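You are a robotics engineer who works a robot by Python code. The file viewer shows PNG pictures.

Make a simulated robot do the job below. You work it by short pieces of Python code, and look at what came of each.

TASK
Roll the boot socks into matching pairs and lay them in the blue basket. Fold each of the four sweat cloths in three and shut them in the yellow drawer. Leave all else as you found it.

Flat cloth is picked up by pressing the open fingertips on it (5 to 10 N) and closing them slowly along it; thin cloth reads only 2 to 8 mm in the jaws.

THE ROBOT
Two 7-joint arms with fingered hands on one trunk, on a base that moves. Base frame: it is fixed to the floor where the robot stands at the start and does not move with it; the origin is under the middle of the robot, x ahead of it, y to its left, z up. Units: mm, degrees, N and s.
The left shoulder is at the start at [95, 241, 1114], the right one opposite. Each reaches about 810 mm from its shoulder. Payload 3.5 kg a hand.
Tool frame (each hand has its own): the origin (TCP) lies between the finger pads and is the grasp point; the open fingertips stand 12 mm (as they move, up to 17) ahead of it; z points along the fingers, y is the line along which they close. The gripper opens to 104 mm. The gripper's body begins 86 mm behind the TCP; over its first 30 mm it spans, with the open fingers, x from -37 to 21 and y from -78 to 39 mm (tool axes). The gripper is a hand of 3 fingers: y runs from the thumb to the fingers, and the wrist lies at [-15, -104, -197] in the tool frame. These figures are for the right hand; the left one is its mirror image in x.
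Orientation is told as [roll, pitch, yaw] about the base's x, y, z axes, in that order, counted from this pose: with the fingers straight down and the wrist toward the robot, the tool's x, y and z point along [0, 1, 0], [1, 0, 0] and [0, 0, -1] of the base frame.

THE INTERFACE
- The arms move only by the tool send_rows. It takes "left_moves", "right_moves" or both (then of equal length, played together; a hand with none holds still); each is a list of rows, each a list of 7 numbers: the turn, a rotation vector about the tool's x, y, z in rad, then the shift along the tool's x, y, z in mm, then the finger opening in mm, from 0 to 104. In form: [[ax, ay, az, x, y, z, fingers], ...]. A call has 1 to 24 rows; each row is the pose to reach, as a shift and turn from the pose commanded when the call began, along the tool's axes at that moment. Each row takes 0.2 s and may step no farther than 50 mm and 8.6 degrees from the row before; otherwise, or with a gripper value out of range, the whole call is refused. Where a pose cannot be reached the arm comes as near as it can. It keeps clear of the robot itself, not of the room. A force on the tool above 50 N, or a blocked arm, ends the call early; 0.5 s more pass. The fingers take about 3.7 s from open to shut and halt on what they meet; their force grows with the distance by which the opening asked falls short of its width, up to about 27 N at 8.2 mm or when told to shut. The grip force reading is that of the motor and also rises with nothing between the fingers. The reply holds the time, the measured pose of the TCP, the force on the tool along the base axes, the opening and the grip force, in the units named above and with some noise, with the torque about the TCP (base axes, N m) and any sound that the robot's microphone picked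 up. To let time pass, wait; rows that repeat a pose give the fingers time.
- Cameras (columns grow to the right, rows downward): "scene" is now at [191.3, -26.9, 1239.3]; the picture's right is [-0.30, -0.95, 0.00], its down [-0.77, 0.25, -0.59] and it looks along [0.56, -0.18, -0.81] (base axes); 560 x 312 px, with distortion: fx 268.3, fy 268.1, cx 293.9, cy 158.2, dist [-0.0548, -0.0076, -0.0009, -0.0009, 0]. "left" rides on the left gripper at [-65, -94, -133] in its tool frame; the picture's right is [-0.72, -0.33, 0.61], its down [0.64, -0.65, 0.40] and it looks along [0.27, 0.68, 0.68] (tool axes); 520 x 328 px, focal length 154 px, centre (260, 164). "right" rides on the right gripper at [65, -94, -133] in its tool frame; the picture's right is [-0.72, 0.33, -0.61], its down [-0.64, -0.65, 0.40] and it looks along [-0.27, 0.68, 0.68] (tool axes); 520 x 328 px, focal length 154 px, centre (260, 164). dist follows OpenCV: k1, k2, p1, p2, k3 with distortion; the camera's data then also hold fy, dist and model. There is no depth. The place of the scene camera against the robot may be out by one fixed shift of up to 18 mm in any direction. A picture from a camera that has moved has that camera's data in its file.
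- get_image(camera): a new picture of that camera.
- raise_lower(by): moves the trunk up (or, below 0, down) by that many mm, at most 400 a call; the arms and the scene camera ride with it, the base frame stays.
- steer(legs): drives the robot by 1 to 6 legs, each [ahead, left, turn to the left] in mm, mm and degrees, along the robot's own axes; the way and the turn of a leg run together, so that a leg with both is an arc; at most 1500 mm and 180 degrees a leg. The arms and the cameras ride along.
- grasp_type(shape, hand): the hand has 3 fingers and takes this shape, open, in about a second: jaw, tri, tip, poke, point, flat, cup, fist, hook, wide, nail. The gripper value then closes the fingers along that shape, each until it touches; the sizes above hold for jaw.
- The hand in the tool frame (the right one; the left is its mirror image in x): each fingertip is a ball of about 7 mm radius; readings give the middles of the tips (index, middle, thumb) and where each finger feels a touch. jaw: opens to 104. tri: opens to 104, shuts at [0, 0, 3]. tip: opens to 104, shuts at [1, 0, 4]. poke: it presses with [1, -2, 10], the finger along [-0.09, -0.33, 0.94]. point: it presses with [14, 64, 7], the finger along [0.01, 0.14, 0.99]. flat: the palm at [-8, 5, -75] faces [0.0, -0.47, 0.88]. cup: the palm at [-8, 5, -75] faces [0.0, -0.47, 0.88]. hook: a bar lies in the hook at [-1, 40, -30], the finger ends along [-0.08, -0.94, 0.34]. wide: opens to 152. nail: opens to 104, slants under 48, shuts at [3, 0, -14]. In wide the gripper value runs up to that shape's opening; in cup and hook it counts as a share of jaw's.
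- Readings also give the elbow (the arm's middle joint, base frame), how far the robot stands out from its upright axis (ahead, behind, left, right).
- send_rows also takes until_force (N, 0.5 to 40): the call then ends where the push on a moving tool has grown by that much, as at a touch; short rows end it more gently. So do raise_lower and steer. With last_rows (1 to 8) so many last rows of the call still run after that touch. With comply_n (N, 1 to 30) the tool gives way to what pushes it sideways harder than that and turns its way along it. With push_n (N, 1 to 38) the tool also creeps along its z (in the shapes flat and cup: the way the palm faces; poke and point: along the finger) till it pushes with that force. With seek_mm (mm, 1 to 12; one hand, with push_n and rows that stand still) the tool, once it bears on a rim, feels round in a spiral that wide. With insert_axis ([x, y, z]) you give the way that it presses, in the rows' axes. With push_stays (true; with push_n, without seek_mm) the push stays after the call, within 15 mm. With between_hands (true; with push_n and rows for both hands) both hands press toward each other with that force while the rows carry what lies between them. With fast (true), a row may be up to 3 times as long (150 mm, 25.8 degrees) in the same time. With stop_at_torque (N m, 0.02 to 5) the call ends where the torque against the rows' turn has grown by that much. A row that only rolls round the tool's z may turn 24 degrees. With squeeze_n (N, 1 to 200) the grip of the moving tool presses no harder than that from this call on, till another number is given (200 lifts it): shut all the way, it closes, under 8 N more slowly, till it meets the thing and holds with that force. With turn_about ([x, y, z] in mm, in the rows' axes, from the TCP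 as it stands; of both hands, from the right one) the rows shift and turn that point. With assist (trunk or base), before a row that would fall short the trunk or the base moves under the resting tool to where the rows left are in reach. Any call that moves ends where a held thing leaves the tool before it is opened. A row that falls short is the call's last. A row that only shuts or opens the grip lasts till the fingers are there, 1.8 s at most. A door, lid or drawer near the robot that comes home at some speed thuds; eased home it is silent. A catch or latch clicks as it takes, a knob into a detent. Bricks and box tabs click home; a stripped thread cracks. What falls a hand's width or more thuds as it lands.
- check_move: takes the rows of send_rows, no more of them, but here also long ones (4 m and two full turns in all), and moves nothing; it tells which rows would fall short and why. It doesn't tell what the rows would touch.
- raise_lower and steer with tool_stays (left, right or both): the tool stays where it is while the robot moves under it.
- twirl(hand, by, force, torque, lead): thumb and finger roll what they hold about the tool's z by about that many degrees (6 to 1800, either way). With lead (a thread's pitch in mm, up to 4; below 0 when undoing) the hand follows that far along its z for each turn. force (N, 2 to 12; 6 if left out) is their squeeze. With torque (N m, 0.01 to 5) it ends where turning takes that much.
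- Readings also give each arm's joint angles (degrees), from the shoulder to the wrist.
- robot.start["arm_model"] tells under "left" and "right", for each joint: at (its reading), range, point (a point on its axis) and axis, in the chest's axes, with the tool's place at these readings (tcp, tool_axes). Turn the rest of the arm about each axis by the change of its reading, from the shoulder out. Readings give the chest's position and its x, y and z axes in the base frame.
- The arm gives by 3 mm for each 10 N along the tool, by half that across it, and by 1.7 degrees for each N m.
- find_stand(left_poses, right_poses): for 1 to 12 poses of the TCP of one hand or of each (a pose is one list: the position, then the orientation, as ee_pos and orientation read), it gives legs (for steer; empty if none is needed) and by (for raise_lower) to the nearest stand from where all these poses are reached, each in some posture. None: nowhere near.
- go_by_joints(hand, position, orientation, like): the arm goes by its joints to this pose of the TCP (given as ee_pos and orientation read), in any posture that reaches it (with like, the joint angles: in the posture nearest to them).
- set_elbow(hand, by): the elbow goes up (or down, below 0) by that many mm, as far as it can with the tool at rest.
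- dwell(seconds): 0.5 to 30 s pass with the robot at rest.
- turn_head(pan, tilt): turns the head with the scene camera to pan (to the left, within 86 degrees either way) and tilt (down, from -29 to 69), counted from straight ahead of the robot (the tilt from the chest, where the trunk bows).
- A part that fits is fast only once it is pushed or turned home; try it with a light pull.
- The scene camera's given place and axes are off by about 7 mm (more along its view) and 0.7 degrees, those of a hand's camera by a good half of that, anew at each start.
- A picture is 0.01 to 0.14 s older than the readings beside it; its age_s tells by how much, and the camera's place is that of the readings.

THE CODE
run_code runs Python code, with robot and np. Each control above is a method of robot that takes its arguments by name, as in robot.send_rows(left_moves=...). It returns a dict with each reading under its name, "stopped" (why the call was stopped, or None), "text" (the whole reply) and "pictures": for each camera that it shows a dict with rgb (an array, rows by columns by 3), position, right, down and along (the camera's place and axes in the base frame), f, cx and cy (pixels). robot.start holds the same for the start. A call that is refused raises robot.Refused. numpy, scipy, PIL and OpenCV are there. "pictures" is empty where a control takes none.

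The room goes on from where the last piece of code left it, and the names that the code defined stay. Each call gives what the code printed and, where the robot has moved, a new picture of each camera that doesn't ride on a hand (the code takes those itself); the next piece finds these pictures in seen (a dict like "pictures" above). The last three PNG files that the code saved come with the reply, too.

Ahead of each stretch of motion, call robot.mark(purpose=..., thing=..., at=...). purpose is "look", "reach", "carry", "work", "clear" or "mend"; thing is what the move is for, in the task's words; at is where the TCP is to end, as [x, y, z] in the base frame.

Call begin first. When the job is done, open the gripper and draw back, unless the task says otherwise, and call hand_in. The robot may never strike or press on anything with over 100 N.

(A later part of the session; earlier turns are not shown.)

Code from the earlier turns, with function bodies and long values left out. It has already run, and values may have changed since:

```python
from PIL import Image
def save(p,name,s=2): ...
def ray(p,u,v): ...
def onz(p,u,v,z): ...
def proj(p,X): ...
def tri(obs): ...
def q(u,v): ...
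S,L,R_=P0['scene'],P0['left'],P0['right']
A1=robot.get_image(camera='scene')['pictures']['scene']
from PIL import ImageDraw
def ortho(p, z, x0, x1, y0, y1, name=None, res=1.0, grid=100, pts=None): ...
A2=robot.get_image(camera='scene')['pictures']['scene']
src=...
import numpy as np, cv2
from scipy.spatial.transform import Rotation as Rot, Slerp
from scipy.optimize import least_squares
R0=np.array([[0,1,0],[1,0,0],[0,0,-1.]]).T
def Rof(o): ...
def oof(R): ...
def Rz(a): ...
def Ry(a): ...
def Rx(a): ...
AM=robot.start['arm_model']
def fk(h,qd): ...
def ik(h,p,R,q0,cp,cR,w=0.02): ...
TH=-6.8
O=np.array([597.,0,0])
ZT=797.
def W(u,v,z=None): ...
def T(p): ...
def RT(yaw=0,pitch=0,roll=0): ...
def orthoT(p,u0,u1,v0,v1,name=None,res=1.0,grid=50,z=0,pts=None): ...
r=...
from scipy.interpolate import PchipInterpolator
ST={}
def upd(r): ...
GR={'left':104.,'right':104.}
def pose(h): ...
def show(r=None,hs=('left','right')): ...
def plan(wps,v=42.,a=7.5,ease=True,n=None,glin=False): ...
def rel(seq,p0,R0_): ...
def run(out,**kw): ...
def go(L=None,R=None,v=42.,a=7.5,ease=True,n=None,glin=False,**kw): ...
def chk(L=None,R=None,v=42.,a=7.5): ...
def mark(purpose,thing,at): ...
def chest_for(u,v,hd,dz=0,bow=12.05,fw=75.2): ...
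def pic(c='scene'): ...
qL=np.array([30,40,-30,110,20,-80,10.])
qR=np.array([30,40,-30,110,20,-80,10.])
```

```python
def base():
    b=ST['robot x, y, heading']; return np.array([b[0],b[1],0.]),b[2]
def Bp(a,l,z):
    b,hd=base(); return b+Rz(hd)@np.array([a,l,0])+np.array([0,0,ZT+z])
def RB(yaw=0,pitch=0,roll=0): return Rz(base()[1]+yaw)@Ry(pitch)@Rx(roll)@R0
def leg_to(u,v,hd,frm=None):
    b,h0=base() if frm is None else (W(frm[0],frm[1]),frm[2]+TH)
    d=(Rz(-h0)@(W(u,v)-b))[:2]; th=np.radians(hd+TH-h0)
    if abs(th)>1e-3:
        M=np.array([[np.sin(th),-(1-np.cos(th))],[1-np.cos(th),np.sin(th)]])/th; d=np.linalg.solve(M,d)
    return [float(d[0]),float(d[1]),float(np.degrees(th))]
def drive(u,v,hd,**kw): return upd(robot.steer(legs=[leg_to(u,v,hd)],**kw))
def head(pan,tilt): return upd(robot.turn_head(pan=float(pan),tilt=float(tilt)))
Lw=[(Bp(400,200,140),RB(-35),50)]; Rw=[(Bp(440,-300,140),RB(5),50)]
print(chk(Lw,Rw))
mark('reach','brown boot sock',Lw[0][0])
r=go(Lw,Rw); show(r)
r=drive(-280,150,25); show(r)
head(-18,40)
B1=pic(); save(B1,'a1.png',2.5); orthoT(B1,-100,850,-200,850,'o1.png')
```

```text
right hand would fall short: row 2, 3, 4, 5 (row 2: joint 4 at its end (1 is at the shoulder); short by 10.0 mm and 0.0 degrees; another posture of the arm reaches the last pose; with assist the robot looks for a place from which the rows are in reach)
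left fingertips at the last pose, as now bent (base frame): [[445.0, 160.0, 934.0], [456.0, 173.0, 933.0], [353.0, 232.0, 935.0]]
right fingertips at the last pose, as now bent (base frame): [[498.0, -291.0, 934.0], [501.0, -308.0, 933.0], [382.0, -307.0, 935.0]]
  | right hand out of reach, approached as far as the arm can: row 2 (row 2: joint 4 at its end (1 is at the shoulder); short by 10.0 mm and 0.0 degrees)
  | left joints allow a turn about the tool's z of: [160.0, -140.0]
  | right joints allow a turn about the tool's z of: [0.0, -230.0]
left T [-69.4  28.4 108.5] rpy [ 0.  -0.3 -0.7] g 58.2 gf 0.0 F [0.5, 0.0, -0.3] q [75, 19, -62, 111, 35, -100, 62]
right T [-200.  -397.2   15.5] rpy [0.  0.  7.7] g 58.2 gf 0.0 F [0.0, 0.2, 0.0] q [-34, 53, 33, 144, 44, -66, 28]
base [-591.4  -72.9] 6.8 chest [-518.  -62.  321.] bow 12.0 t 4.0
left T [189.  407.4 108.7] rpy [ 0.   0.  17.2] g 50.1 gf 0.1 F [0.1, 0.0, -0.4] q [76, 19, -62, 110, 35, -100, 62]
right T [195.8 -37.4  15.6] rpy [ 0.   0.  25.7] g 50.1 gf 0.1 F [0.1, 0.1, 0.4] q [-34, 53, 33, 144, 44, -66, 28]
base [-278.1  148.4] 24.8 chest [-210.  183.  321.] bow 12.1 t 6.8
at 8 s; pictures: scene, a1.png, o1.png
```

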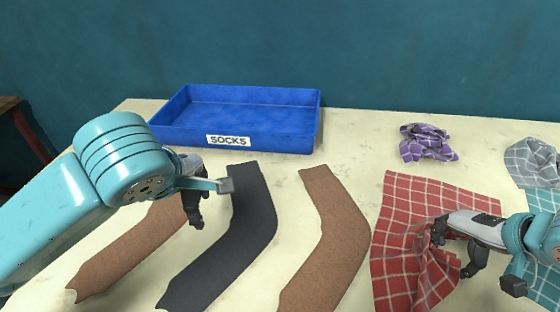

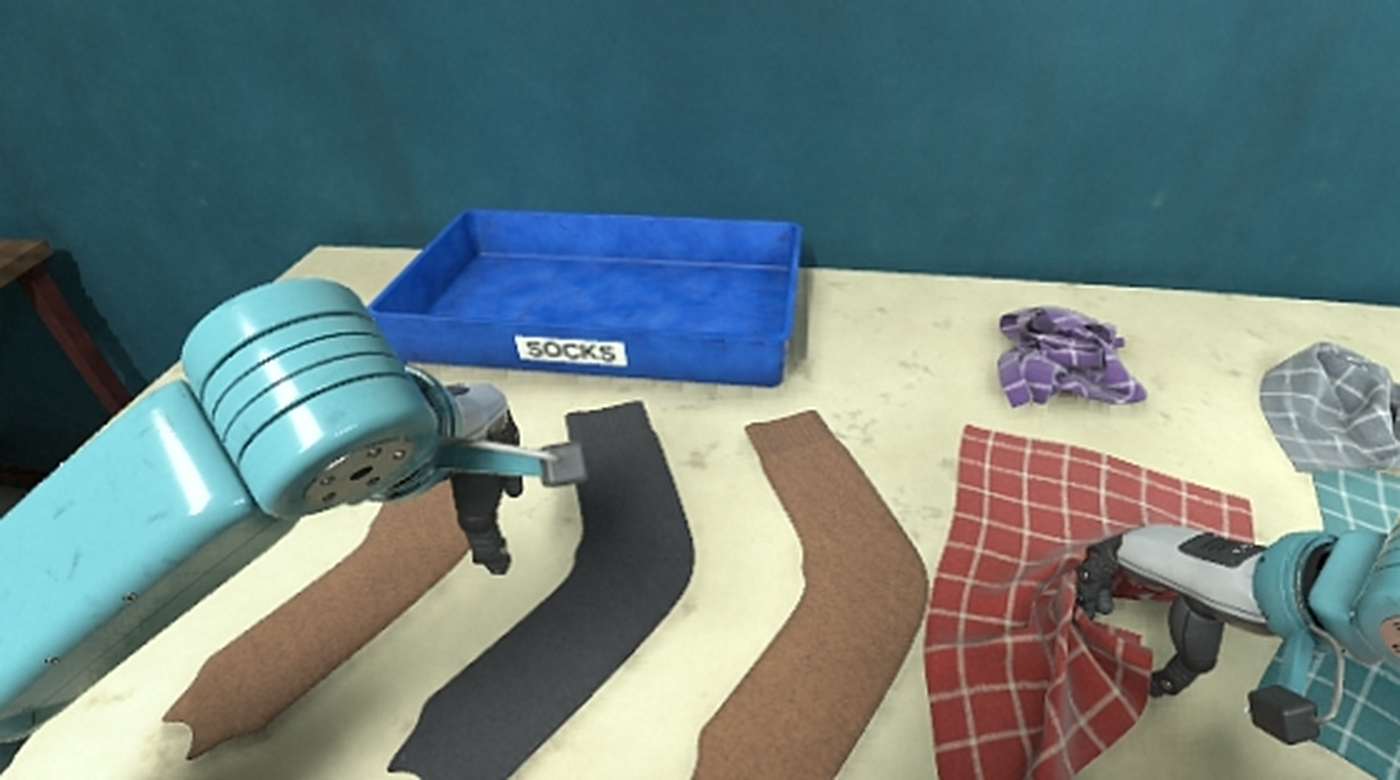

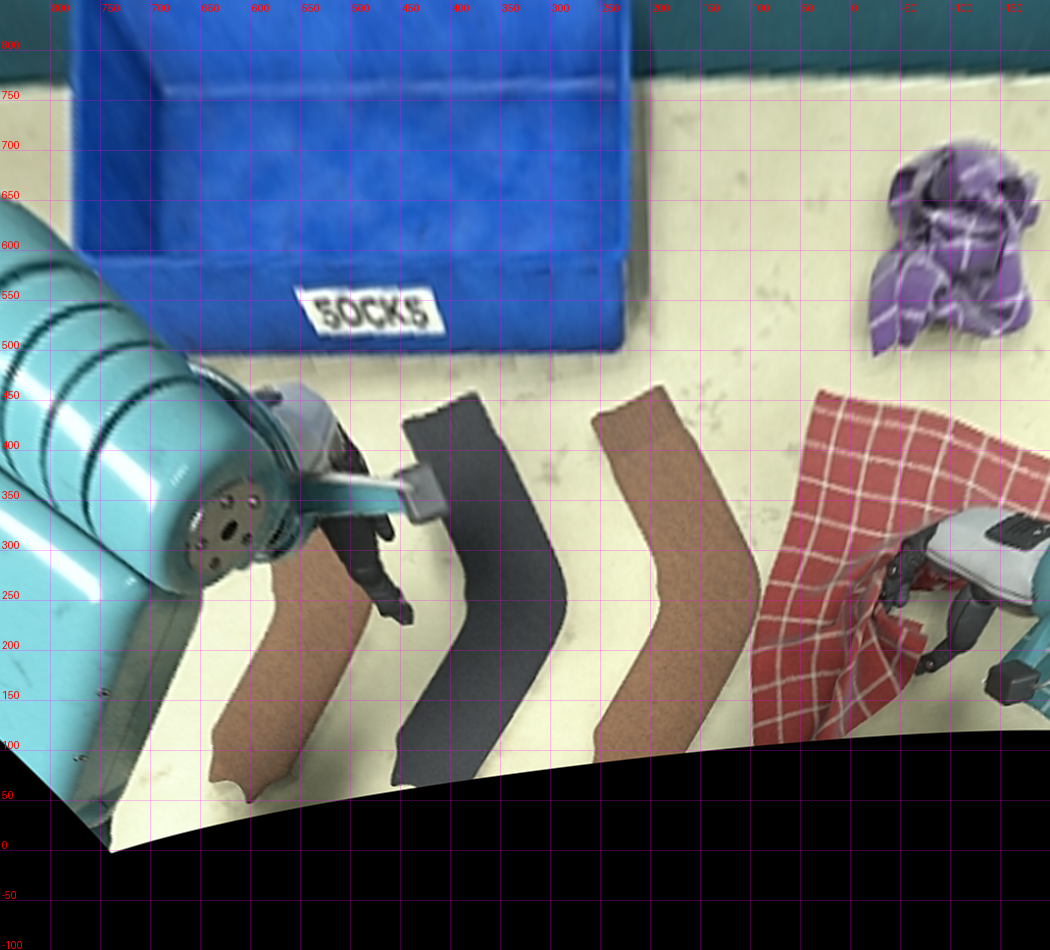

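```python
class Short(Exception): pass
_run=run
def run(out,tol=6,**kw):
    hs=list(out); N=len(out[hs[0]]); ref={h:pose(h) for h in hs}
    nch=int(np.ceil(N/24)); sz=int(np.ceil(N/nch))
    for i in range(0,N,sz):
        args={h+'_moves':rel(out[h][i:i+sz],*ref[h]) for h in hs}
        r=upd(robot.send_rows(**args,**kw))
        for h in hs:
            l=out[h][min(N,i+sz)-1]; ref[h]=l[:2]; GR[h]=float(l[2])
        soft=any(k in kw for k in('until_force','push_n','comply_n'))
        if 'out of reach' in r['text'] or (r['stopped'] and not soft):
            show(r); raise Short('move ended early')
        if r['stopped']: break
        if not soft and any(np.linalg.norm(pose(h)[0]-ref[h][0])>tol for h in hs):
            show(r); raise Short('pose not reached')
    return r
def go(L=None,R=None,v=42.,a=7.5,ease=True,n=None,glin=False,check=True,**kw):
    w={}
    if L: w['left']=L
    if R: w['right']=R
    out=plan(w,v,a,ease,n,glin)
    if check and 'assist' not in kw:
        N=len(out[list(w)[0]]); idx=np.unique(np.linspace(0,N-1,min(N,24)).round().astype(int))
        c=robot.check_move(**{h+'_moves':rel([out[h][i] for i in idx],*pose(h)) for h in w})['text']
        if 'fall short' in c: print(c); raise Short('check failed, nothing moved')
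    return run(out,**kw)
def drive(u,v,hd,**kw):
    r=upd(robot.steer(legs=[leg_to(u,v,hd)],**kw))
    if r['stopped']: show(r); raise Short('drive stopped')
    return r
PL=pic('left');PR=pic('right'); save(PL,'left.png',2.5); save(PR,'right.png',2.5)
orthoT(PR,-100,600,-500,400,'o2.png')
print(ST['right_fingertips'],ST['right_elbow'])
print(chk(R=[(W(240,-20,120),RT(26),50),(W(420,205,70),RT(26),45)]))
```

```text
[[6.0, 32.7, 4.0], [-10.7, 31.7, 4.2], [0.6, -32.9, 3.1]] [480.0, -286.0, 980.0]
right hand would fall short: row 1, 2 (row 1: joint 4 at its end (1 is at the shoulder); short by 11.0 mm and 0.0 degrees; another posture of the arm reaches the last pose; with assist the robot looks for a place from which the rows are in reach)
right fingertips at the last pose, as now bent (base frame): [[1066.0, 170.0, 863.0], [1072.0, 154.0, 863.0], [1007.0, 143.0, 864.0]]
at 8 s; pictures: scene, left.png, right.png, o2.png
```

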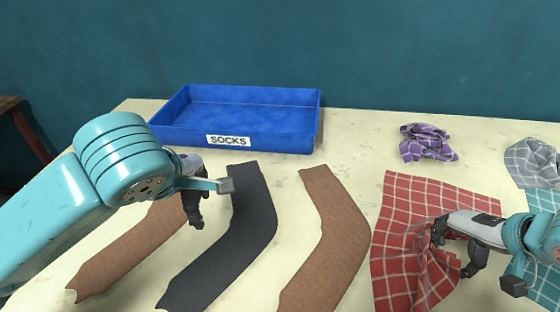

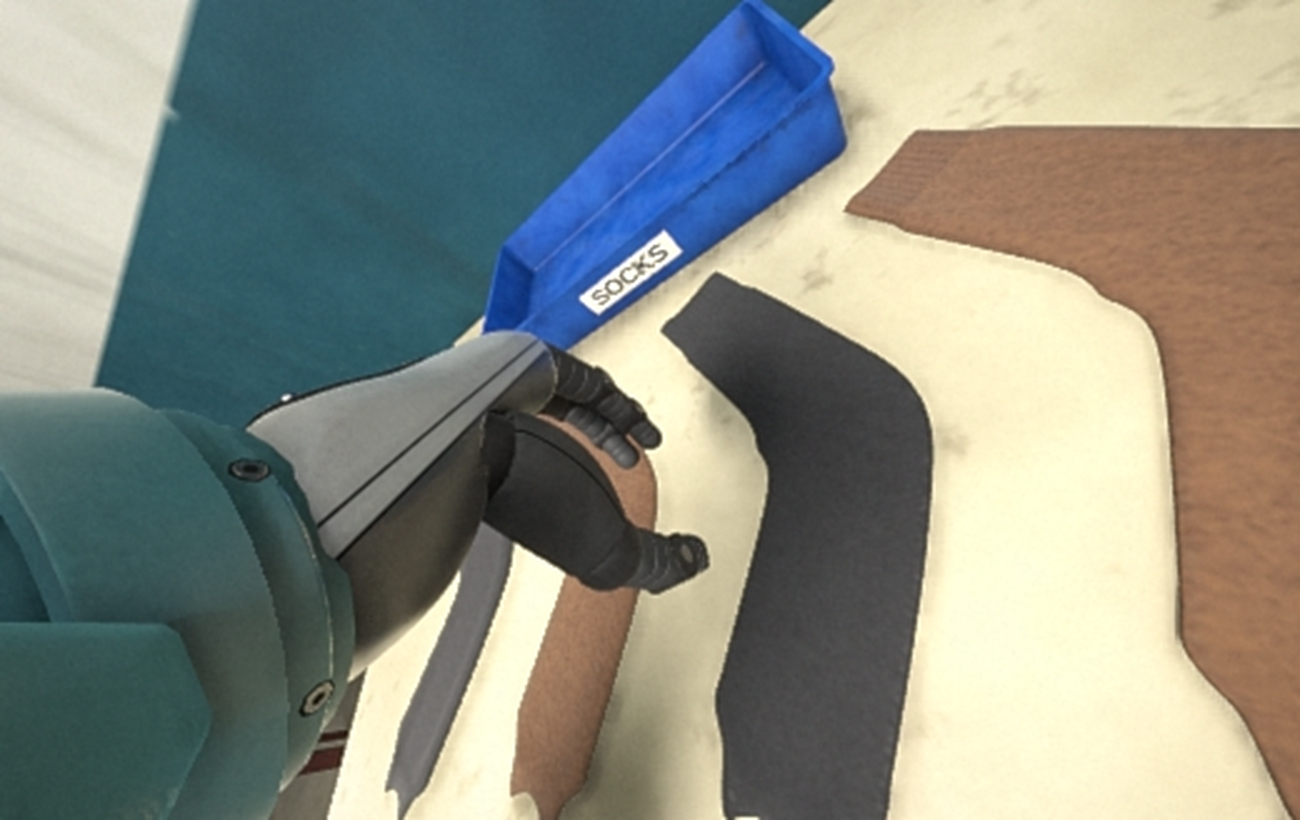

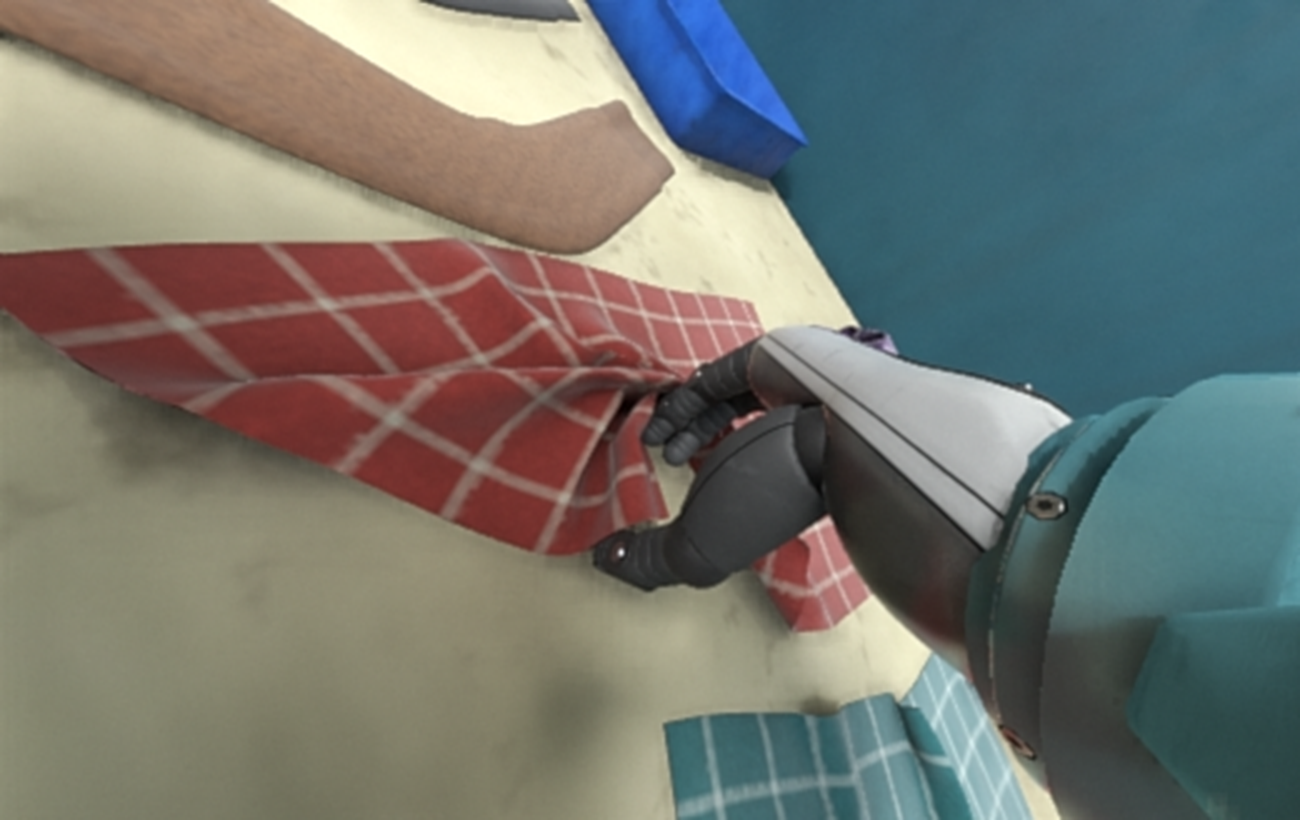

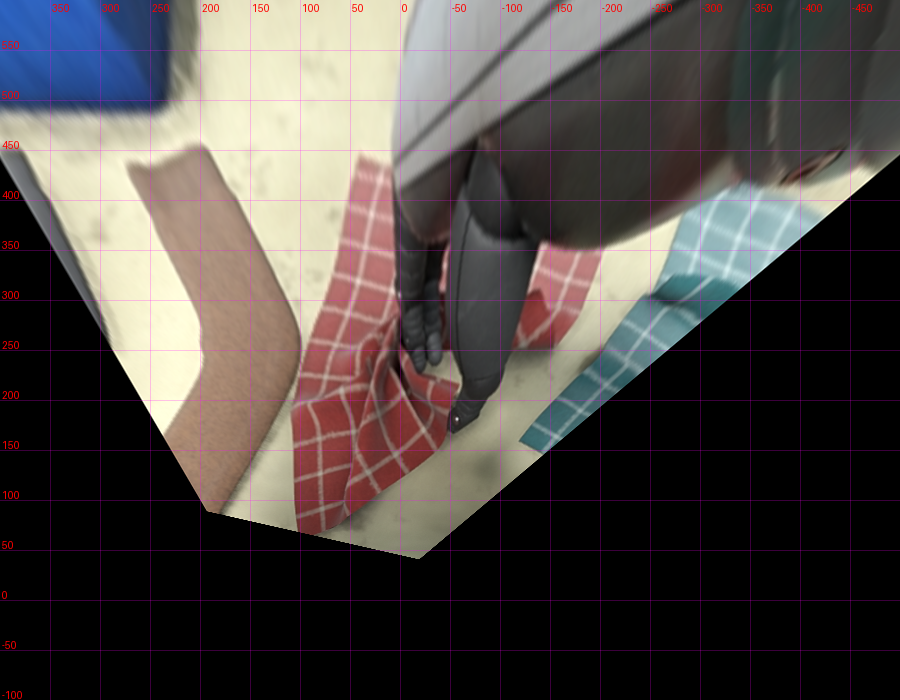

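```python
p,R=pose('right'); t0=T(p)
Rw=[(W(t0[0]+14,t0[1]-22,62),RT(26,6),36),(W(320,50,120),RT(26,3),36),(W(412,215,55),RT(26),36)]
Lw=[(W(178,385,108),RT(10),36),(W(140,300,95),RT(-10),36),(W(104,228,55),RT(-28),36)]
mark('reach','brown boot sock',Rw[-1][0])
r=go(Lw,Rw); show(r)
head(-12,50)
B2=pic(); save(B2,'a1.png',2.5)
PL2=pic('left');PR2=pic('right')
def side(ims,name):
    w=sum(i.width for i in ims);h=max(i.height for i in ims);I=Image.new('RGB',(w,h));x=0
    for i in ims: I.paste(i,(x,0));x+=i.width
    I.save(name)
side([orthoT(p,0,520,50,400,res=0.75) for p in (B2,PL2,PR2)],'o1.png')
def up(p,s=1.5): return Image.fromarray(p['rgb']).resize((int(p['rgb'].shape[1]*s),int(p['rgb'].shape[0]*s)),Image.LANCZOS)
side([up(PL2),up(PR2)],'h.png')
```

```text
| left joints allow a turn about the tool's z of: [160.0, -110.0]
  | right joints allow a turn about the tool's z of: [20.0, -10.0]
left T [104.2 227.5  54.8] rpy [  0.1   0.2 -28. ] g 33.9 gf 0.0 F [0.0, -0.7, -0.5] q [70, 10, -76, 120, 38, -86, 44]
right T [411.3 215.   54.6] rpy [ 0.   0.4 25.8] g 33.6 gf 0.0 F [-0.2, -0.3, 0.4] q [-58, 146, 46, 87, 71, -37, 68]
base [-277.8  148.8] 24.8 chest [-210.  183.  321.] bow 12.0 t 10.9
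at 12 s; pictures: scene, a1.png, o1.png, h.png
```

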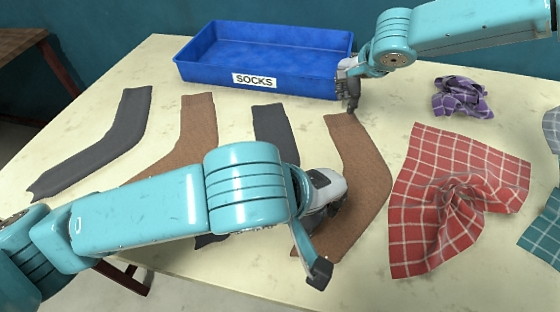

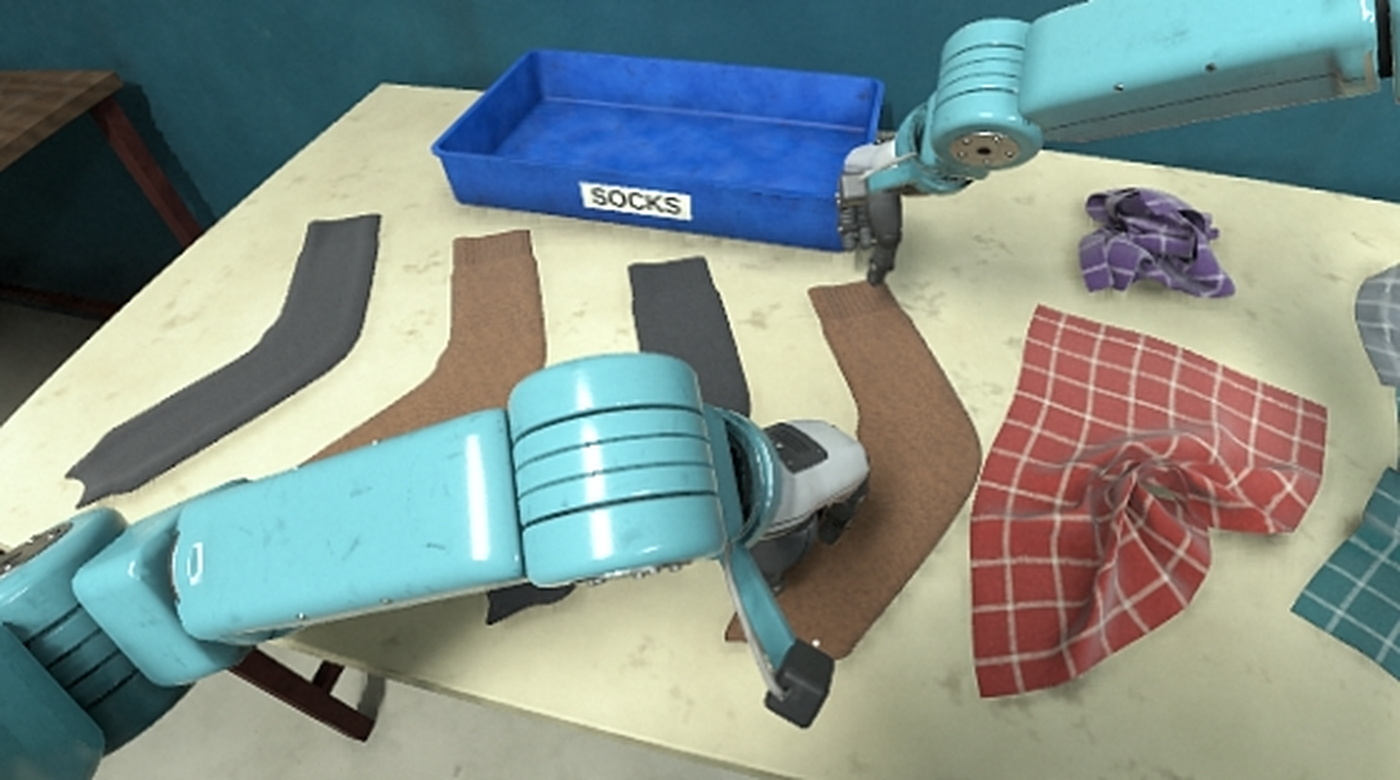

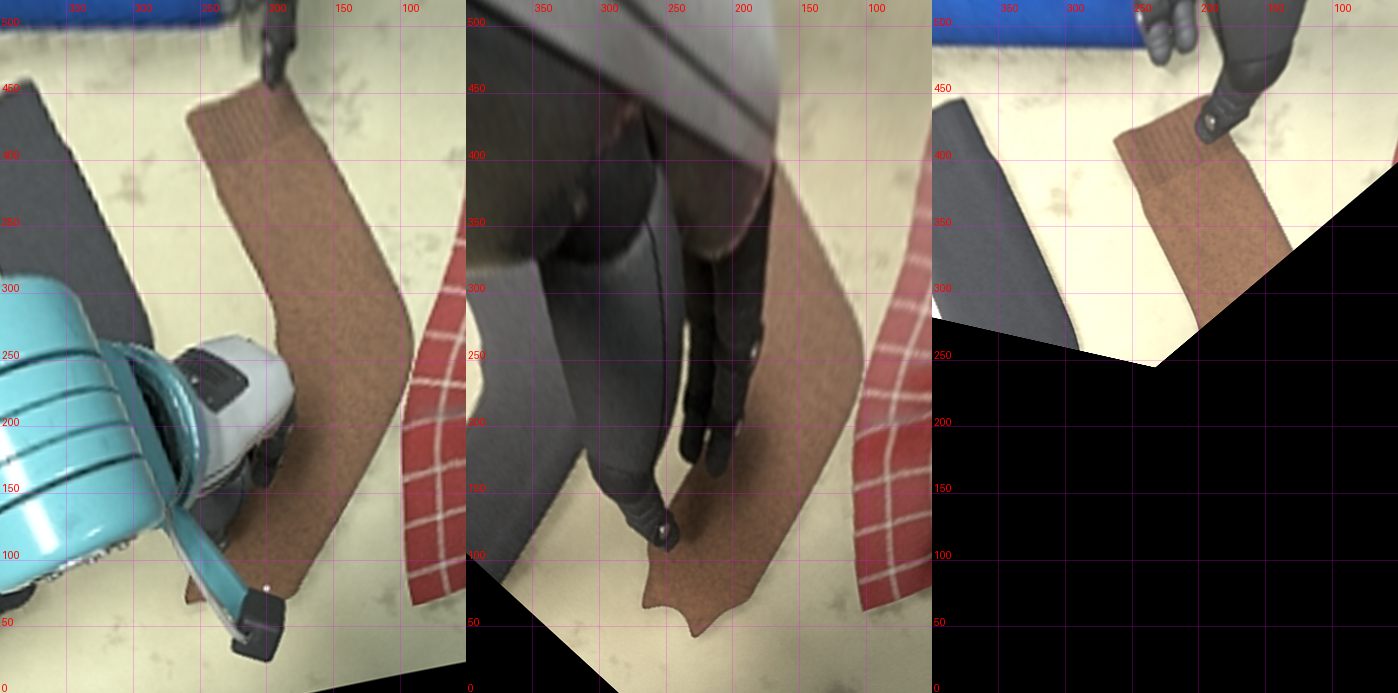

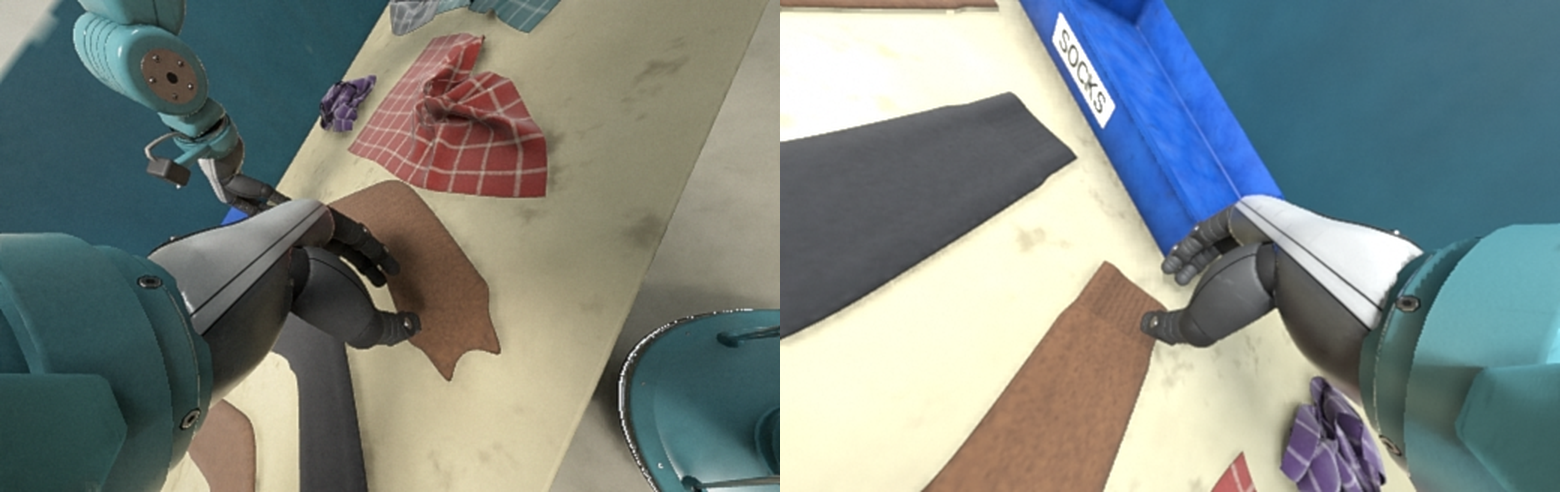

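```python
Lw=[(W(94,225,22),RT(-28),36)]; Rw=[(W(396,218,22),RT(26),36)]
print(chk(Lw+[(W(94,160,110),RT(-28),36),(W(94,120,160),RT(-28),36)],Rw+[(W(396,160,110),RT(26),36),(W(396,120,160),RT(26),36)]))
mark('reach','brown boot sock',W(396,218,12))
r=go(Lw,Rw,v=20)
def hold(hs,g,n,**kw):
    args={h+'_moves':[[0,0,0,0,0,0,float(g[h] if isinstance(g,dict) else g)]]*n for h in hs}
    r=upd(robot.send_rows(**args,**kw))
    for h in hs: GR[h]=float(g[h] if isinstance(g,dict) else g)
    return r
r=hold(['left','right'],36,5,push_n=6); show(r)
print(ST['left_fingertips'],ST['right_fingertips'])
side([up(pic('left')),up(pic('right'))],'h.png')
```

```text
every row is in reach
left fingertips at the last pose, as now bent (base frame): [[721.0, 89.0, 953.0], [730.0, 103.0, 953.0], [682.0, 123.0, 954.0]]
right fingertips at the last pose, as now bent (base frame): [[1026.0, 85.0, 953.0], [1031.0, 69.0, 953.0], [980.0, 63.0, 954.0]]
  | left_mean force: [0.22, -0.06, 3.87]
  | right_mean force: [-0.2, -0.2, 3.46]
  | left joints allow a turn about the tool's z of: [170.0, -50.0]
  | right joints allow a turn about the tool's z of: [10.0, -20.0]
left T [ 94.2 224.6  16. ] rpy [  0.   -0.3 -28. ] g 35.4 gf 0.1 F [0.1, -0.6, 6.8] q [65, 11, -80, 120, 32, -82, 44]
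right T [396.7 218.5  16.5] rpy [-0.1 -0.3 25.9] g 35.7 gf 0.0 F [-0.5, -0.7, 6.9] q [-63, 147, 45, 89, 59, -36, 79]
base [-277.8  148.7] 24.8 chest [-211.  183.  322.] bow 12.0 t 14.5
[[-5.6, 25.3, 4.3], [11.6, 25.7, 4.5], [0.0, -25.7, 2.7]] [[6.2, 25.7, 4.4], [-11.3, 24.9, 2.7], [-0.5, -25.6, 3.1]]
at 14 s; pictures: scene, h.png
```

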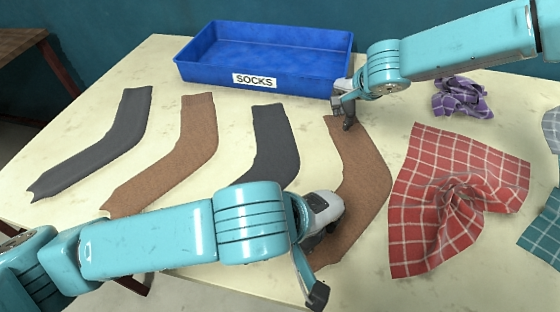

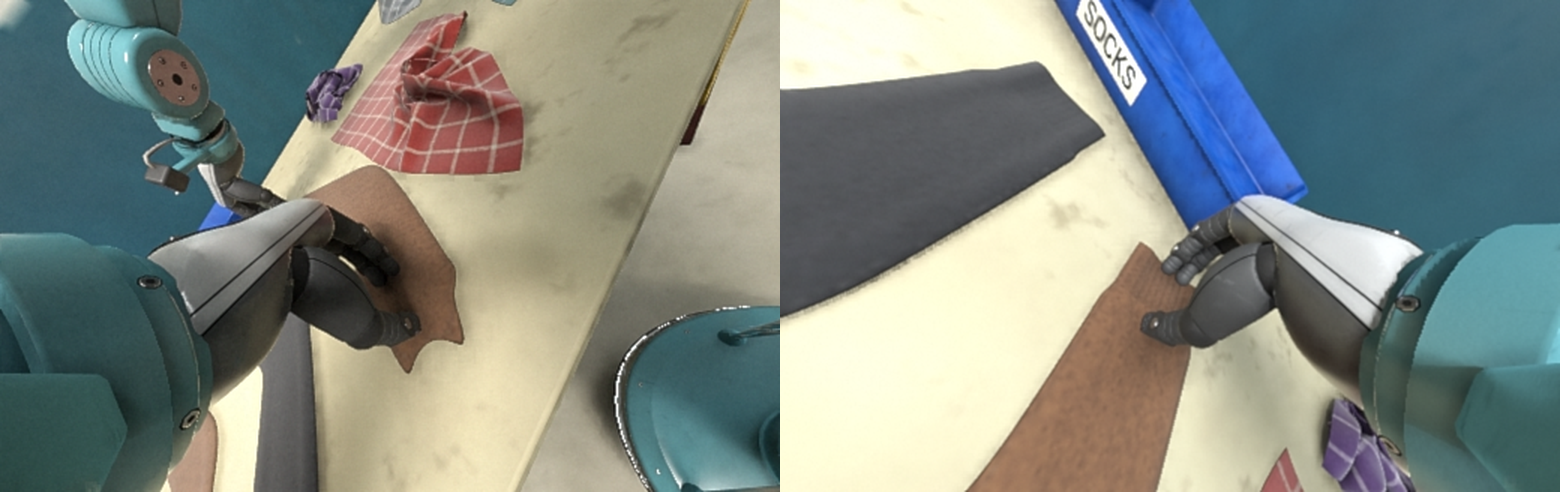

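```python
print(r['text'])
def pinch(hs,F=7,step=4.,extra=3,tilt=0,**kw):
    n=int(np.ceil(max(GR[h] for h in hs)/step))
    args={}
    for h in hs:
        args[h+'_moves']=[[float(np.radians(tilt)*min(1,(i+1)/2)),0,0,0,0,0,float(max(0,GR[h]*(1-(i+1)/n)))] for i in range(n+extra)]
    r=upd(robot.send_rows(**args,push_n=F,**kw))
    for h in hs: GR[h]=0.
    return r
mark('work','brown boot sock',pose('right')[0])
r=pinch(['left','right'],F=7,tilt=-1.5); show(r)
print(ST['left_fingertips'],ST['right_fingertips'])
def crop(p,box,s=4): return Image.fromarray(p['rgb']).crop(box).resize(((box[2]-box[0])*s,(box[3]-box[1])*s),Image.LANCZOS)
def hands(name='h.png'):
    a,b=pic('left'),pic('right'); side([crop(a,(180,100,370,300)),crop(b,(150,100,340,300))],name); return a,b
hands()
```

```text
t: 14.5
left_ee_pos: [717.1, 211.9, 813.0]
left_orientation: [0.0, -0.3, -34.8]
left_force: [0.1, -0.6, 6.8]
left_mean force: [0.22, -0.06, 3.87]
left_ft_torque: [0.04, -0.04, 0.05]
left_gripper_width: 35.4
left_grasp_force: 0.1
left_shape: jaw
left_fingertips: [[-5.6, 25.3, 4.3], [11.6, 25.7, 4.5], [0.0, -25.7, 2.7]]
left_joint angles: [65.1, 11.4, -79.8, 119.5, 31.7, -81.5, 44.5]
left_elbow: [576.0, 547.0, 937.0]
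right_ee_pos: [1016.8, 170.0, 813.5]
right_orientation: [-0.1, -0.3, 19.1]
right_force: [-0.5, -0.7, 6.9]
right_mean force: [-0.2, -0.2, 3.46]
right_ft_torque: [-0.04, 0.09, 0.0]
right_gripper_width: 35.7
right_grasp_force: 0.0
right_shape: jaw
right_fingertips: [[6.2, 25.7, 4.4], [-11.3, 24.9, 2.7], [-0.5, -25.6, 3.1]]
right_joint angles: [-63.0, 147.1, 45.4, 89.1, 59.4, -36.1, 79.0]
right_elbow: [796.0, -75.0, 1163.0]
left joints allow a turn about the tool's z of: [170.0, -50.0]
right joints allow a turn about the tool's z of: [10.0, -20.0]
trunk travel left (down, up): [-212.0, 542.0]
robot x, y, heading: [338.8, 180.5, 18.0]
stands out: [700.0, 240.0, 340.0, 460.0]
chest position: [409.2, 206.6, 1118.5]
chest axes: [[0.9304, 0.3023, -0.2074], [-0.309, 0.9511, -0.0002], [0.1972, 0.0643, 0.9783]]
head pan, tilt: [-12.0, 50.0]
  | left_mean force: [0.5, -0.27, 7.18]
  | right_mean force: [-0.4, 0.1, 7.13]
  | left joints allow a turn about the tool's z of: [180.0, -50.0]
  | right joints allow a turn about the tool's z of: [10.0, -20.0]
left T [ 93.4 224.7  14. ] rpy [  0.1  -1.8 -28.1] g 3.0 gf 27.3 F [-0.1, -0.3, 6.7] q [64, 12, -80, 120, 30, -80, 45]
right T [396.2 218.9  14.8] rpy [-0.  -2.  26.2] g 5.4 gf 26.3 F [-0.8, 1.2, 5.4] q [-64, 146, 46, 91, 54, -36, 82]
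base [-277.8  148.8] 24.8 chest [-211.  183.  322.] bow 12.0 t 19.4
[[-8.3, 1.9, 2.1], [9.9, 8.6, 1.4], [1.0, -1.1, -0.3]] [[2.1, 10.4, 3.5], [-11.1, 5.3, 1.2], [0.6, -2.8, -0.4]]
at 20 s; pictures: scene, h.png
```

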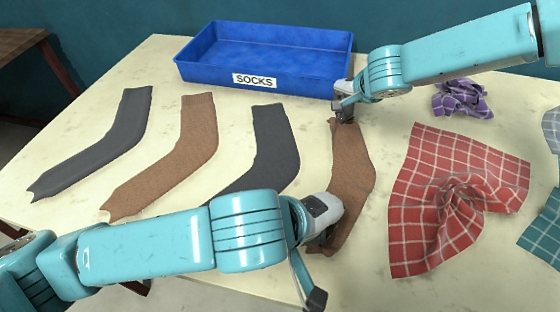

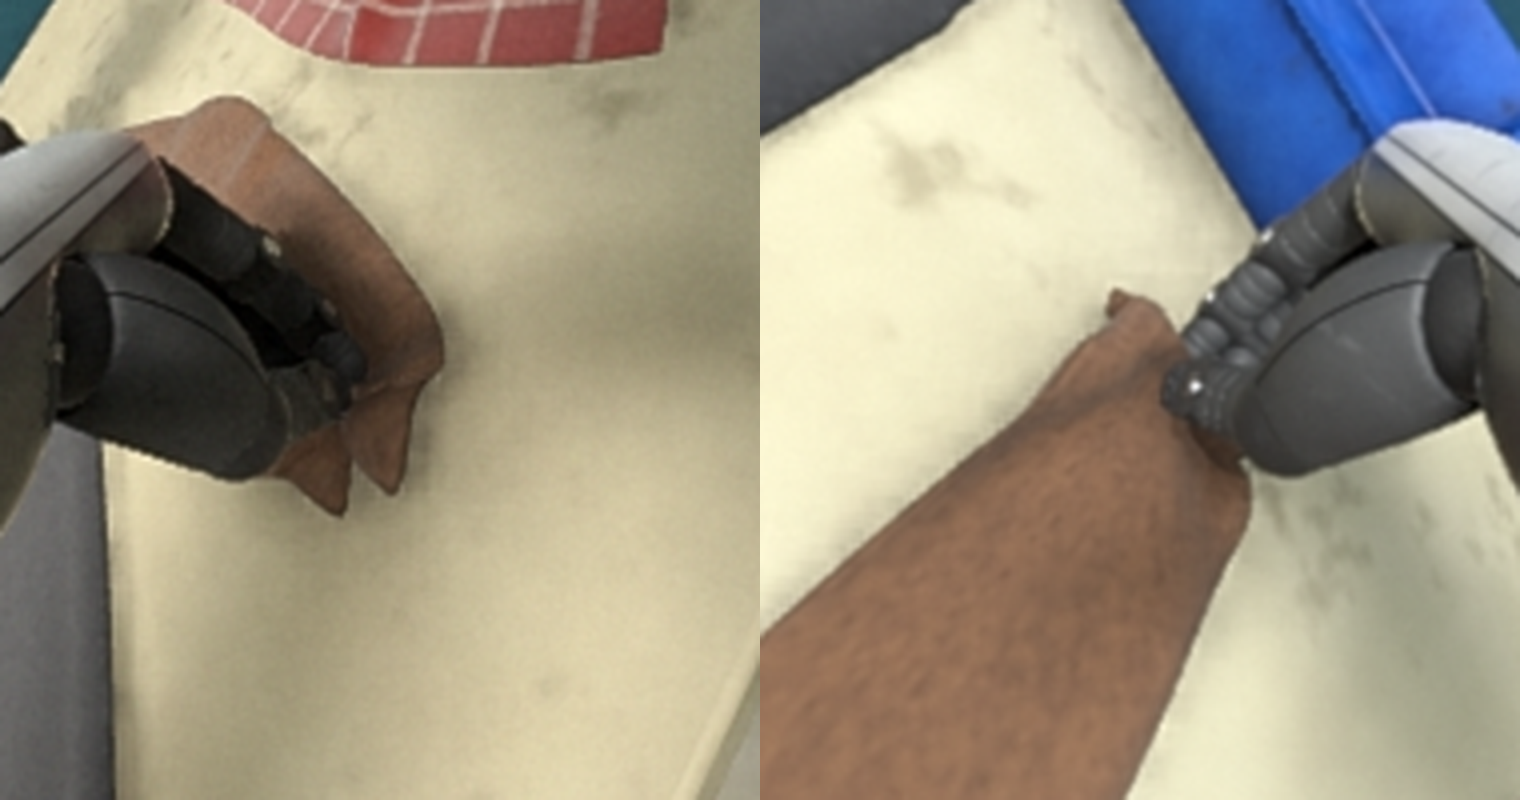

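```python
Lw=[(W(102,221,50),RT(-28),0),(W(108,217,165),RT(-26),0)]; Rw=[(W(388,214,50),RT(26),0),(W(382,211,165),RT(24),0)]
mark('carry','brown boot sock',W(382,592,165))
r=go(Lw,Rw,v=25); show(r)
a,b=pic('left'),pic('right'); side([up(a),up(b)],'h.png'); save(pic(),'a1.png',2.5)
```

```text
| left joints allow a turn about the tool's z of: [150.0, -100.0]
  | right joints allow a turn about the tool's z of: [40.0, -80.0]
left T [108.3 217.  162.4] rpy [ -0.1   0.1 -26.1] g 2.4 gf 27.0 F [0.0, 0.3, -0.3] q [87, 4, -69, 119, 54, -94, 52]
right T [382.4 210.7 161.5] rpy [ 0.1  0.  24. ] g 5.4 gf 27.3 F [0.1, -0.3, -0.4] q [-46, 141, 52, 97, 79, -50, 64]
base [-277.8  148.8] 24.8 chest [-210.  183.  321.] bow 12.1 t 22.7
at 23 s; pictures: scene, h.png, a1.png
```

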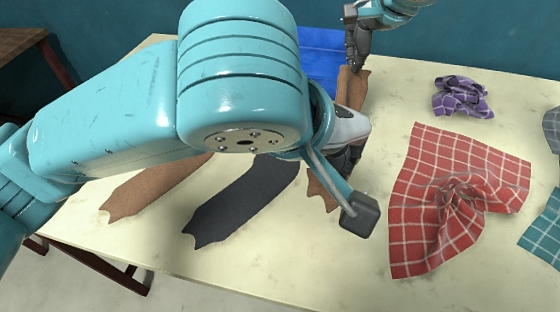

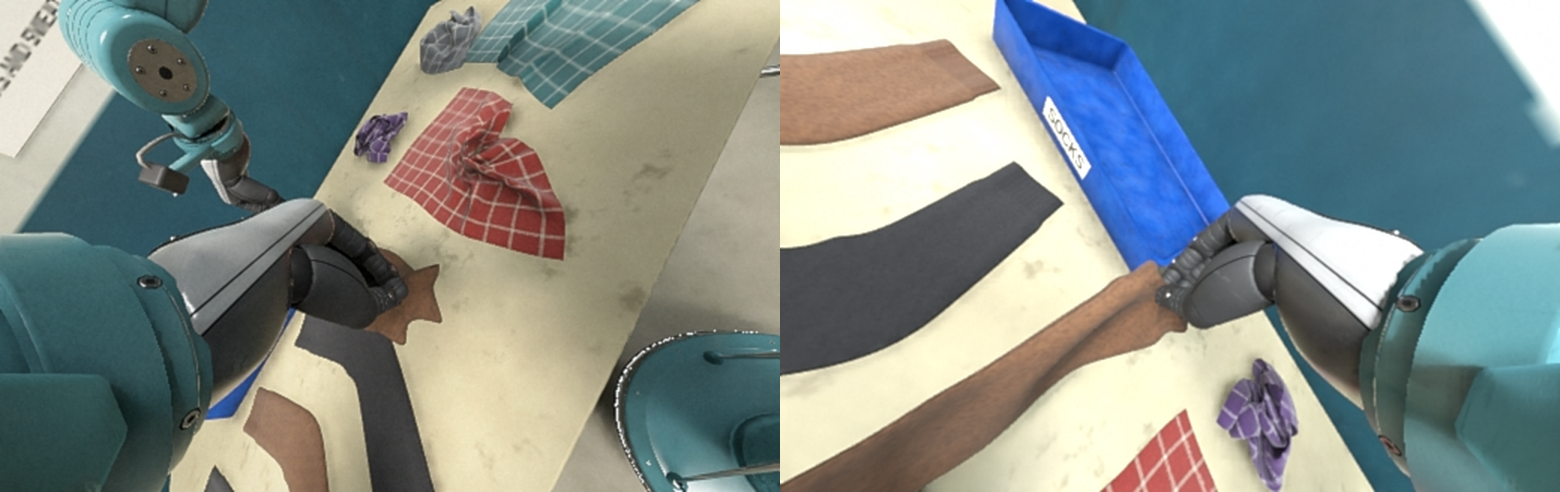

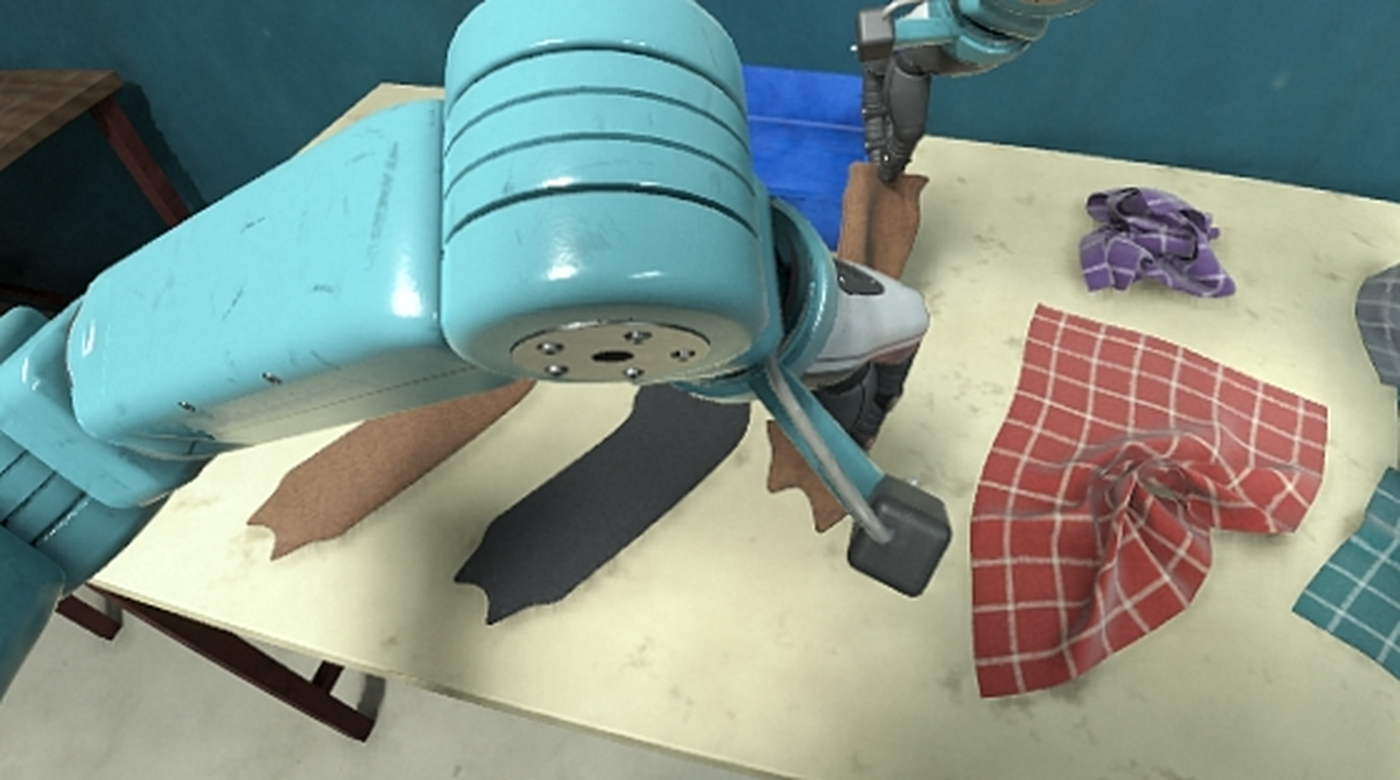

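```python
C3=pic(); PL3=a; PR3=b
IMS={'S':(S,'scene',2.5,0),'A1':(A1,'scene',2.5,0),'A2':(A2,'scene',2.5,0),'B1':(B1,'scene',2.5,18),'B2':(B2,'scene',2.5,18),'C3':(C3,'scene',2.5,18),
 'L':(L,'left',2.5,0),'R':(R_,'right',2.5,0),'PL':(PL,'left',2.5,0),'PR':(PR,'right',2.5,0),'PL2':(PL2,'left',1.5,0),'PR2':(PR2,'right',1.5,0),'PL3':(PL3,'left',1.5,0),'PR3':(PR3,'right',1.5,0)}
OB={'B2':dict(b2cL=(808,288),g2cL=(629,265),g2cR=(705,256),b1cL=(455,238),b1cR=(528,231),rNL=(980,697),rFL=(1039,304),tNL=(1292,608),b2tL=(725,635),kFL=(432,150),kBL=(532,51),kBR=(882,79),lTL=(580,182),lTR=(691,196),lBR=(691,220),lBL=(585,207),g1tL=(66,477),g1tR=(80,508),g1cL=(309,221),g1cR=(380,214)),
'C3':dict(b1tL=(248,522),b1tR=(272,559),g2tL=(455,579),g2tR=(488,624)),
'PL':dict(b2cL=(846,210),b2cR=(918,131),g2cL=(662,329),g2cR=(716,273),lTL=(578,297),lTR=(669,230),lBR=(682,248),lBL=(596,314)),
'PR':dict(b2cL=(623,101),b2cR=(675,174),g2cR=(579,20),tNL=(666,722),rFL=(752,302)),
'PL2':dict(b2tL=(450,380),b2tR=(499,352),rNL=(545,197),rFL=(349,150),tNL=(528,33)),
'PR2':dict(b2cL=(325,261),g2cL=(229,93),g2cR=(297,157),lTL=(282,12),lTR=(334,105),lBR=(324,128),rFL=(464,452)),
'PL3':dict(rNL=(564,259),rFL=(385,182),tNL=(551,109)),
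'PR3':dict(b1cL=(168,39),b1cR=(220,89),g2cL=(236,161),g2cR=(283,203),rFL=(406,410)),
'A1':dict(b2cL=(884,286),b2cR=(941,289),g2cL=(768,255),g2cR=(820,259),b1cL=(663,227),b1cR=(709,229),lTL=(750,202),lTR=(820,217),lBR=(817,237),lBL=(751,221),b1tL=(505,330),b1tR=(514,347),g2tL=(611,375),g2tR=(626,393),g1cL=(579,205),g1cR=(621,208),g1tL=(408,291),g1tR=(411,306),kFL=(665,170),kBL=(745,131),kBR=(982,174),r0NL=(939,551),r0NR=(1273,691),r0FR=(1281,408),dBL=(1070,748),cFL=(317,294)),
'B1':dict(b2cL=(745,426),b2cR=(815,410),g2cL=(566,414),g2cR=(640,401),rFL=(966,425),lTL=(516,335),lTR=(624,342),lBR=(626,365),lBL=(520,358),b1tL=(164,718),b1tR=(189,759),kBL=(468,210),kBR=(801,224)),
'S':dict(r0NR=(803,298),r0NL=(507,341),r0FR=(733,76),t0NL=(856,290),dBL=(709,431),hLb=(852,384),hRb=(979,364),hLc=(864,411),hRc=(991,391),t0NR=(1115,254),cFR=(1224,254)),
'A2':dict(r0NR=(763,547),r0NL=(461,605),r0FR=(687,332),r0FL=(489,358),t0NL=(811,534),dBL=(675,686),t0NR=(1056,481),cFR=(1159,471),hLb=(820,627),hRb=(945,596)),
'L':dict(r0NR=(1056,301),r0NL=(662,528),r0FR=(753,112),r0FL=(594,267),t0NL=(1172,231),dBL=(928,494),hLb=(1155,368)),
'R':dict(r0NR=(595,93),r0FR=(735,105),t0NL=(640,148),dBL=(431,176),hLb=(560,266),hRb=(657,375),hLc=(541,279),hRc=(645,391))}
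names=sorted({k for o in OB.values() for k in o})
def corr(p,cam,x,hd):
    i={'scene':0,'left':6,'right':12}[cam]
    Rc=np.array([p['right'],p['down'],p['along']]).T
    Rn=Rc@Rot.from_rotvec(np.radians(x[i:i+3])).as_matrix()
    pos=np.array(p['position'])+Rc@x[i+3:i+6]+(Rz(hd)@x[18:21] if cam=='scene' else 0)
    d=dict(p); d.update(position=pos,right=Rn[:,0],down=Rn[:,1],along=Rn[:,2]); return d
def px(k,uv): s_=IMS[k][2]; return np.array([(uv[0]+.5)/s_-.5,(uv[1]+.5)/s_-.5])
X0=[]
for n_ in names:
    ob=[(IMS[k][0],*px(k,o[n_])) for k,o in OB.items() if n_ in o]
    X0.append(onz(*ob[0],801) if n_[0] in 'bgrtc' else tri(ob)[0])
def res(z):
    x=z[:21];X=z[21:].reshape(-1,3);e=[]
    for k,o in OB.items():
        p=corr(IMS[k][0],IMS[k][1],x,IMS[k][3]); uv=proj(p,np.array([X[names.index(n_)] for n_ in o]))
        e+=list(((uv-np.array([px(k,o[n_]) for n_ in o]))/0.7).ravel())
    for j,n_ in enumerate(names):
        if n_[0] in 'bg': e.append((X[j,2]-802)/1.5)
        if n_[0] in 'rt': e.append((X[j,2]-801)/1.5)
        if n_[0]=='c': e.append((X[j,2]-799)/1.5)
    e+=list(x/np.array([.5]*3+[4,4,7]+([.3]*3+[2.5]*3)*2+[8]*3))
    return np.array(e)
sol=least_squares(res,np.r_[np.zeros(21),np.ravel(X0)],loss='soft_l1')
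CAL=sol.x[:21]; print(np.round(CAL,2).tolist(),np.sqrt(np.mean(sol.fun**2)),np.abs(sol.fun).max())
PT={n_:T(X) for n_,X in zip(names,sol.x[21:].reshape(-1,3))}
for n_ in names: print(n_,PT[n_])
def pic(c='scene'): return corr(robot.get_image(camera=c)['pictures'][c],c,CAL,base()[1])
```

```text
[-0.05, -0.5, 0.53, 2.36, -1.85, -0.13, 0.03, 0.18, 0.21, -1.03, -3.02, -5.71, 0.32, 0.08, -0.28, -1.39, -0.73, -3.71, -2.3, 4.11, -8.34] 0.5933775783979972 3.2811170141731543
b1cL [417.4 651.3   5.9]
b1cR [448.3 576.9   4.6]
b1tL [ 63.6 640.1   4.8]
b1tR [ 41.1 601.    4.8]
b2cL [410.4 264.    7.2]
b2cR [447.5 194.8   3.6]
b2tL [ 61.5 265.    4.9]
b2tR [ 39.4 227.    5. ]
cFL [ -7.2 959.3   2. ]
cFR [ -16.9 -629.2    2. ]
dBL [  -8.2 -114.4 -168.4]
g1cL [418.4 838.2   5.1]
g1cR [445.2 761.5   5. ]
g1tL [ 60.2 834.5   5.2]
g1tR [ 38.5 795.7   5. ]
g2cL [410.2 448.7   6.8]
g2cR [441.2 377.4   4.9]
g2tL [ 59.  459.6   4.6]
g2tR [ 35.  421.9   5.4]
hLb [ -12.8 -265.4 -120.2]
hLc [ -47.1 -267.6 -120.1]
hRb [ -12.7 -407.  -122.3]
hRc [ -48.4 -405.3 -120.1]
kBL [735.1 683.4  73.6]
kBR [720.7 225.6  79.3]
kFL [466.9 676.5  80.9]
lBL [476.1 518.6  24.4]
lBR [480.1 400.1  22.4]
lTL [480.8 519.8  53. ]
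lTR [472.5 396.2  56.3]
r0FL [396.5  40.3   4. ]
r0FR [ 391.  -220.     3.7]
r0NL [ 5.7 51.6  3.8]
r0NR [   2.2 -208.8    2.9]
rFL [440.4  42.    3.9]
rNL [57.8 99.8  3.7]
t0NL [   2.7 -257.6    3. ]
t0NR [   0.5 -515.5    4. ]
tNL [ 157.7 -117.3    4.1]
at 23 s; pictures: none, as the robot has not moved
```

```python
r=drive(-278,455,25); show(r)
a,b=pic('left'),pic('right'); side([up(a),up(b)],'h.png'); c=pic(); save(c,'a1.png',2.5)
```

```text
left T [107.4 524.2 161.9] rpy [ -0.1   0.1 -25.9] g 2.4 gf 26.6 F [0.1, 0.0, 0.1] q [86, 4, -69, 119, 54, -94, 52]
right T [381.6 518.9 161.3] rpy [ 0.1  0.  24.3] g 5.4 gf 27.1 F [-0.9, 0.0, -0.2] q [-46, 141, 52, 97, 79, -50, 64]
base [-278.   458.2] 24.8 chest [-211.  489.  321.] bow 12.1 t 25.4
at 26 s; pictures: scene, h.png, a1.png
```

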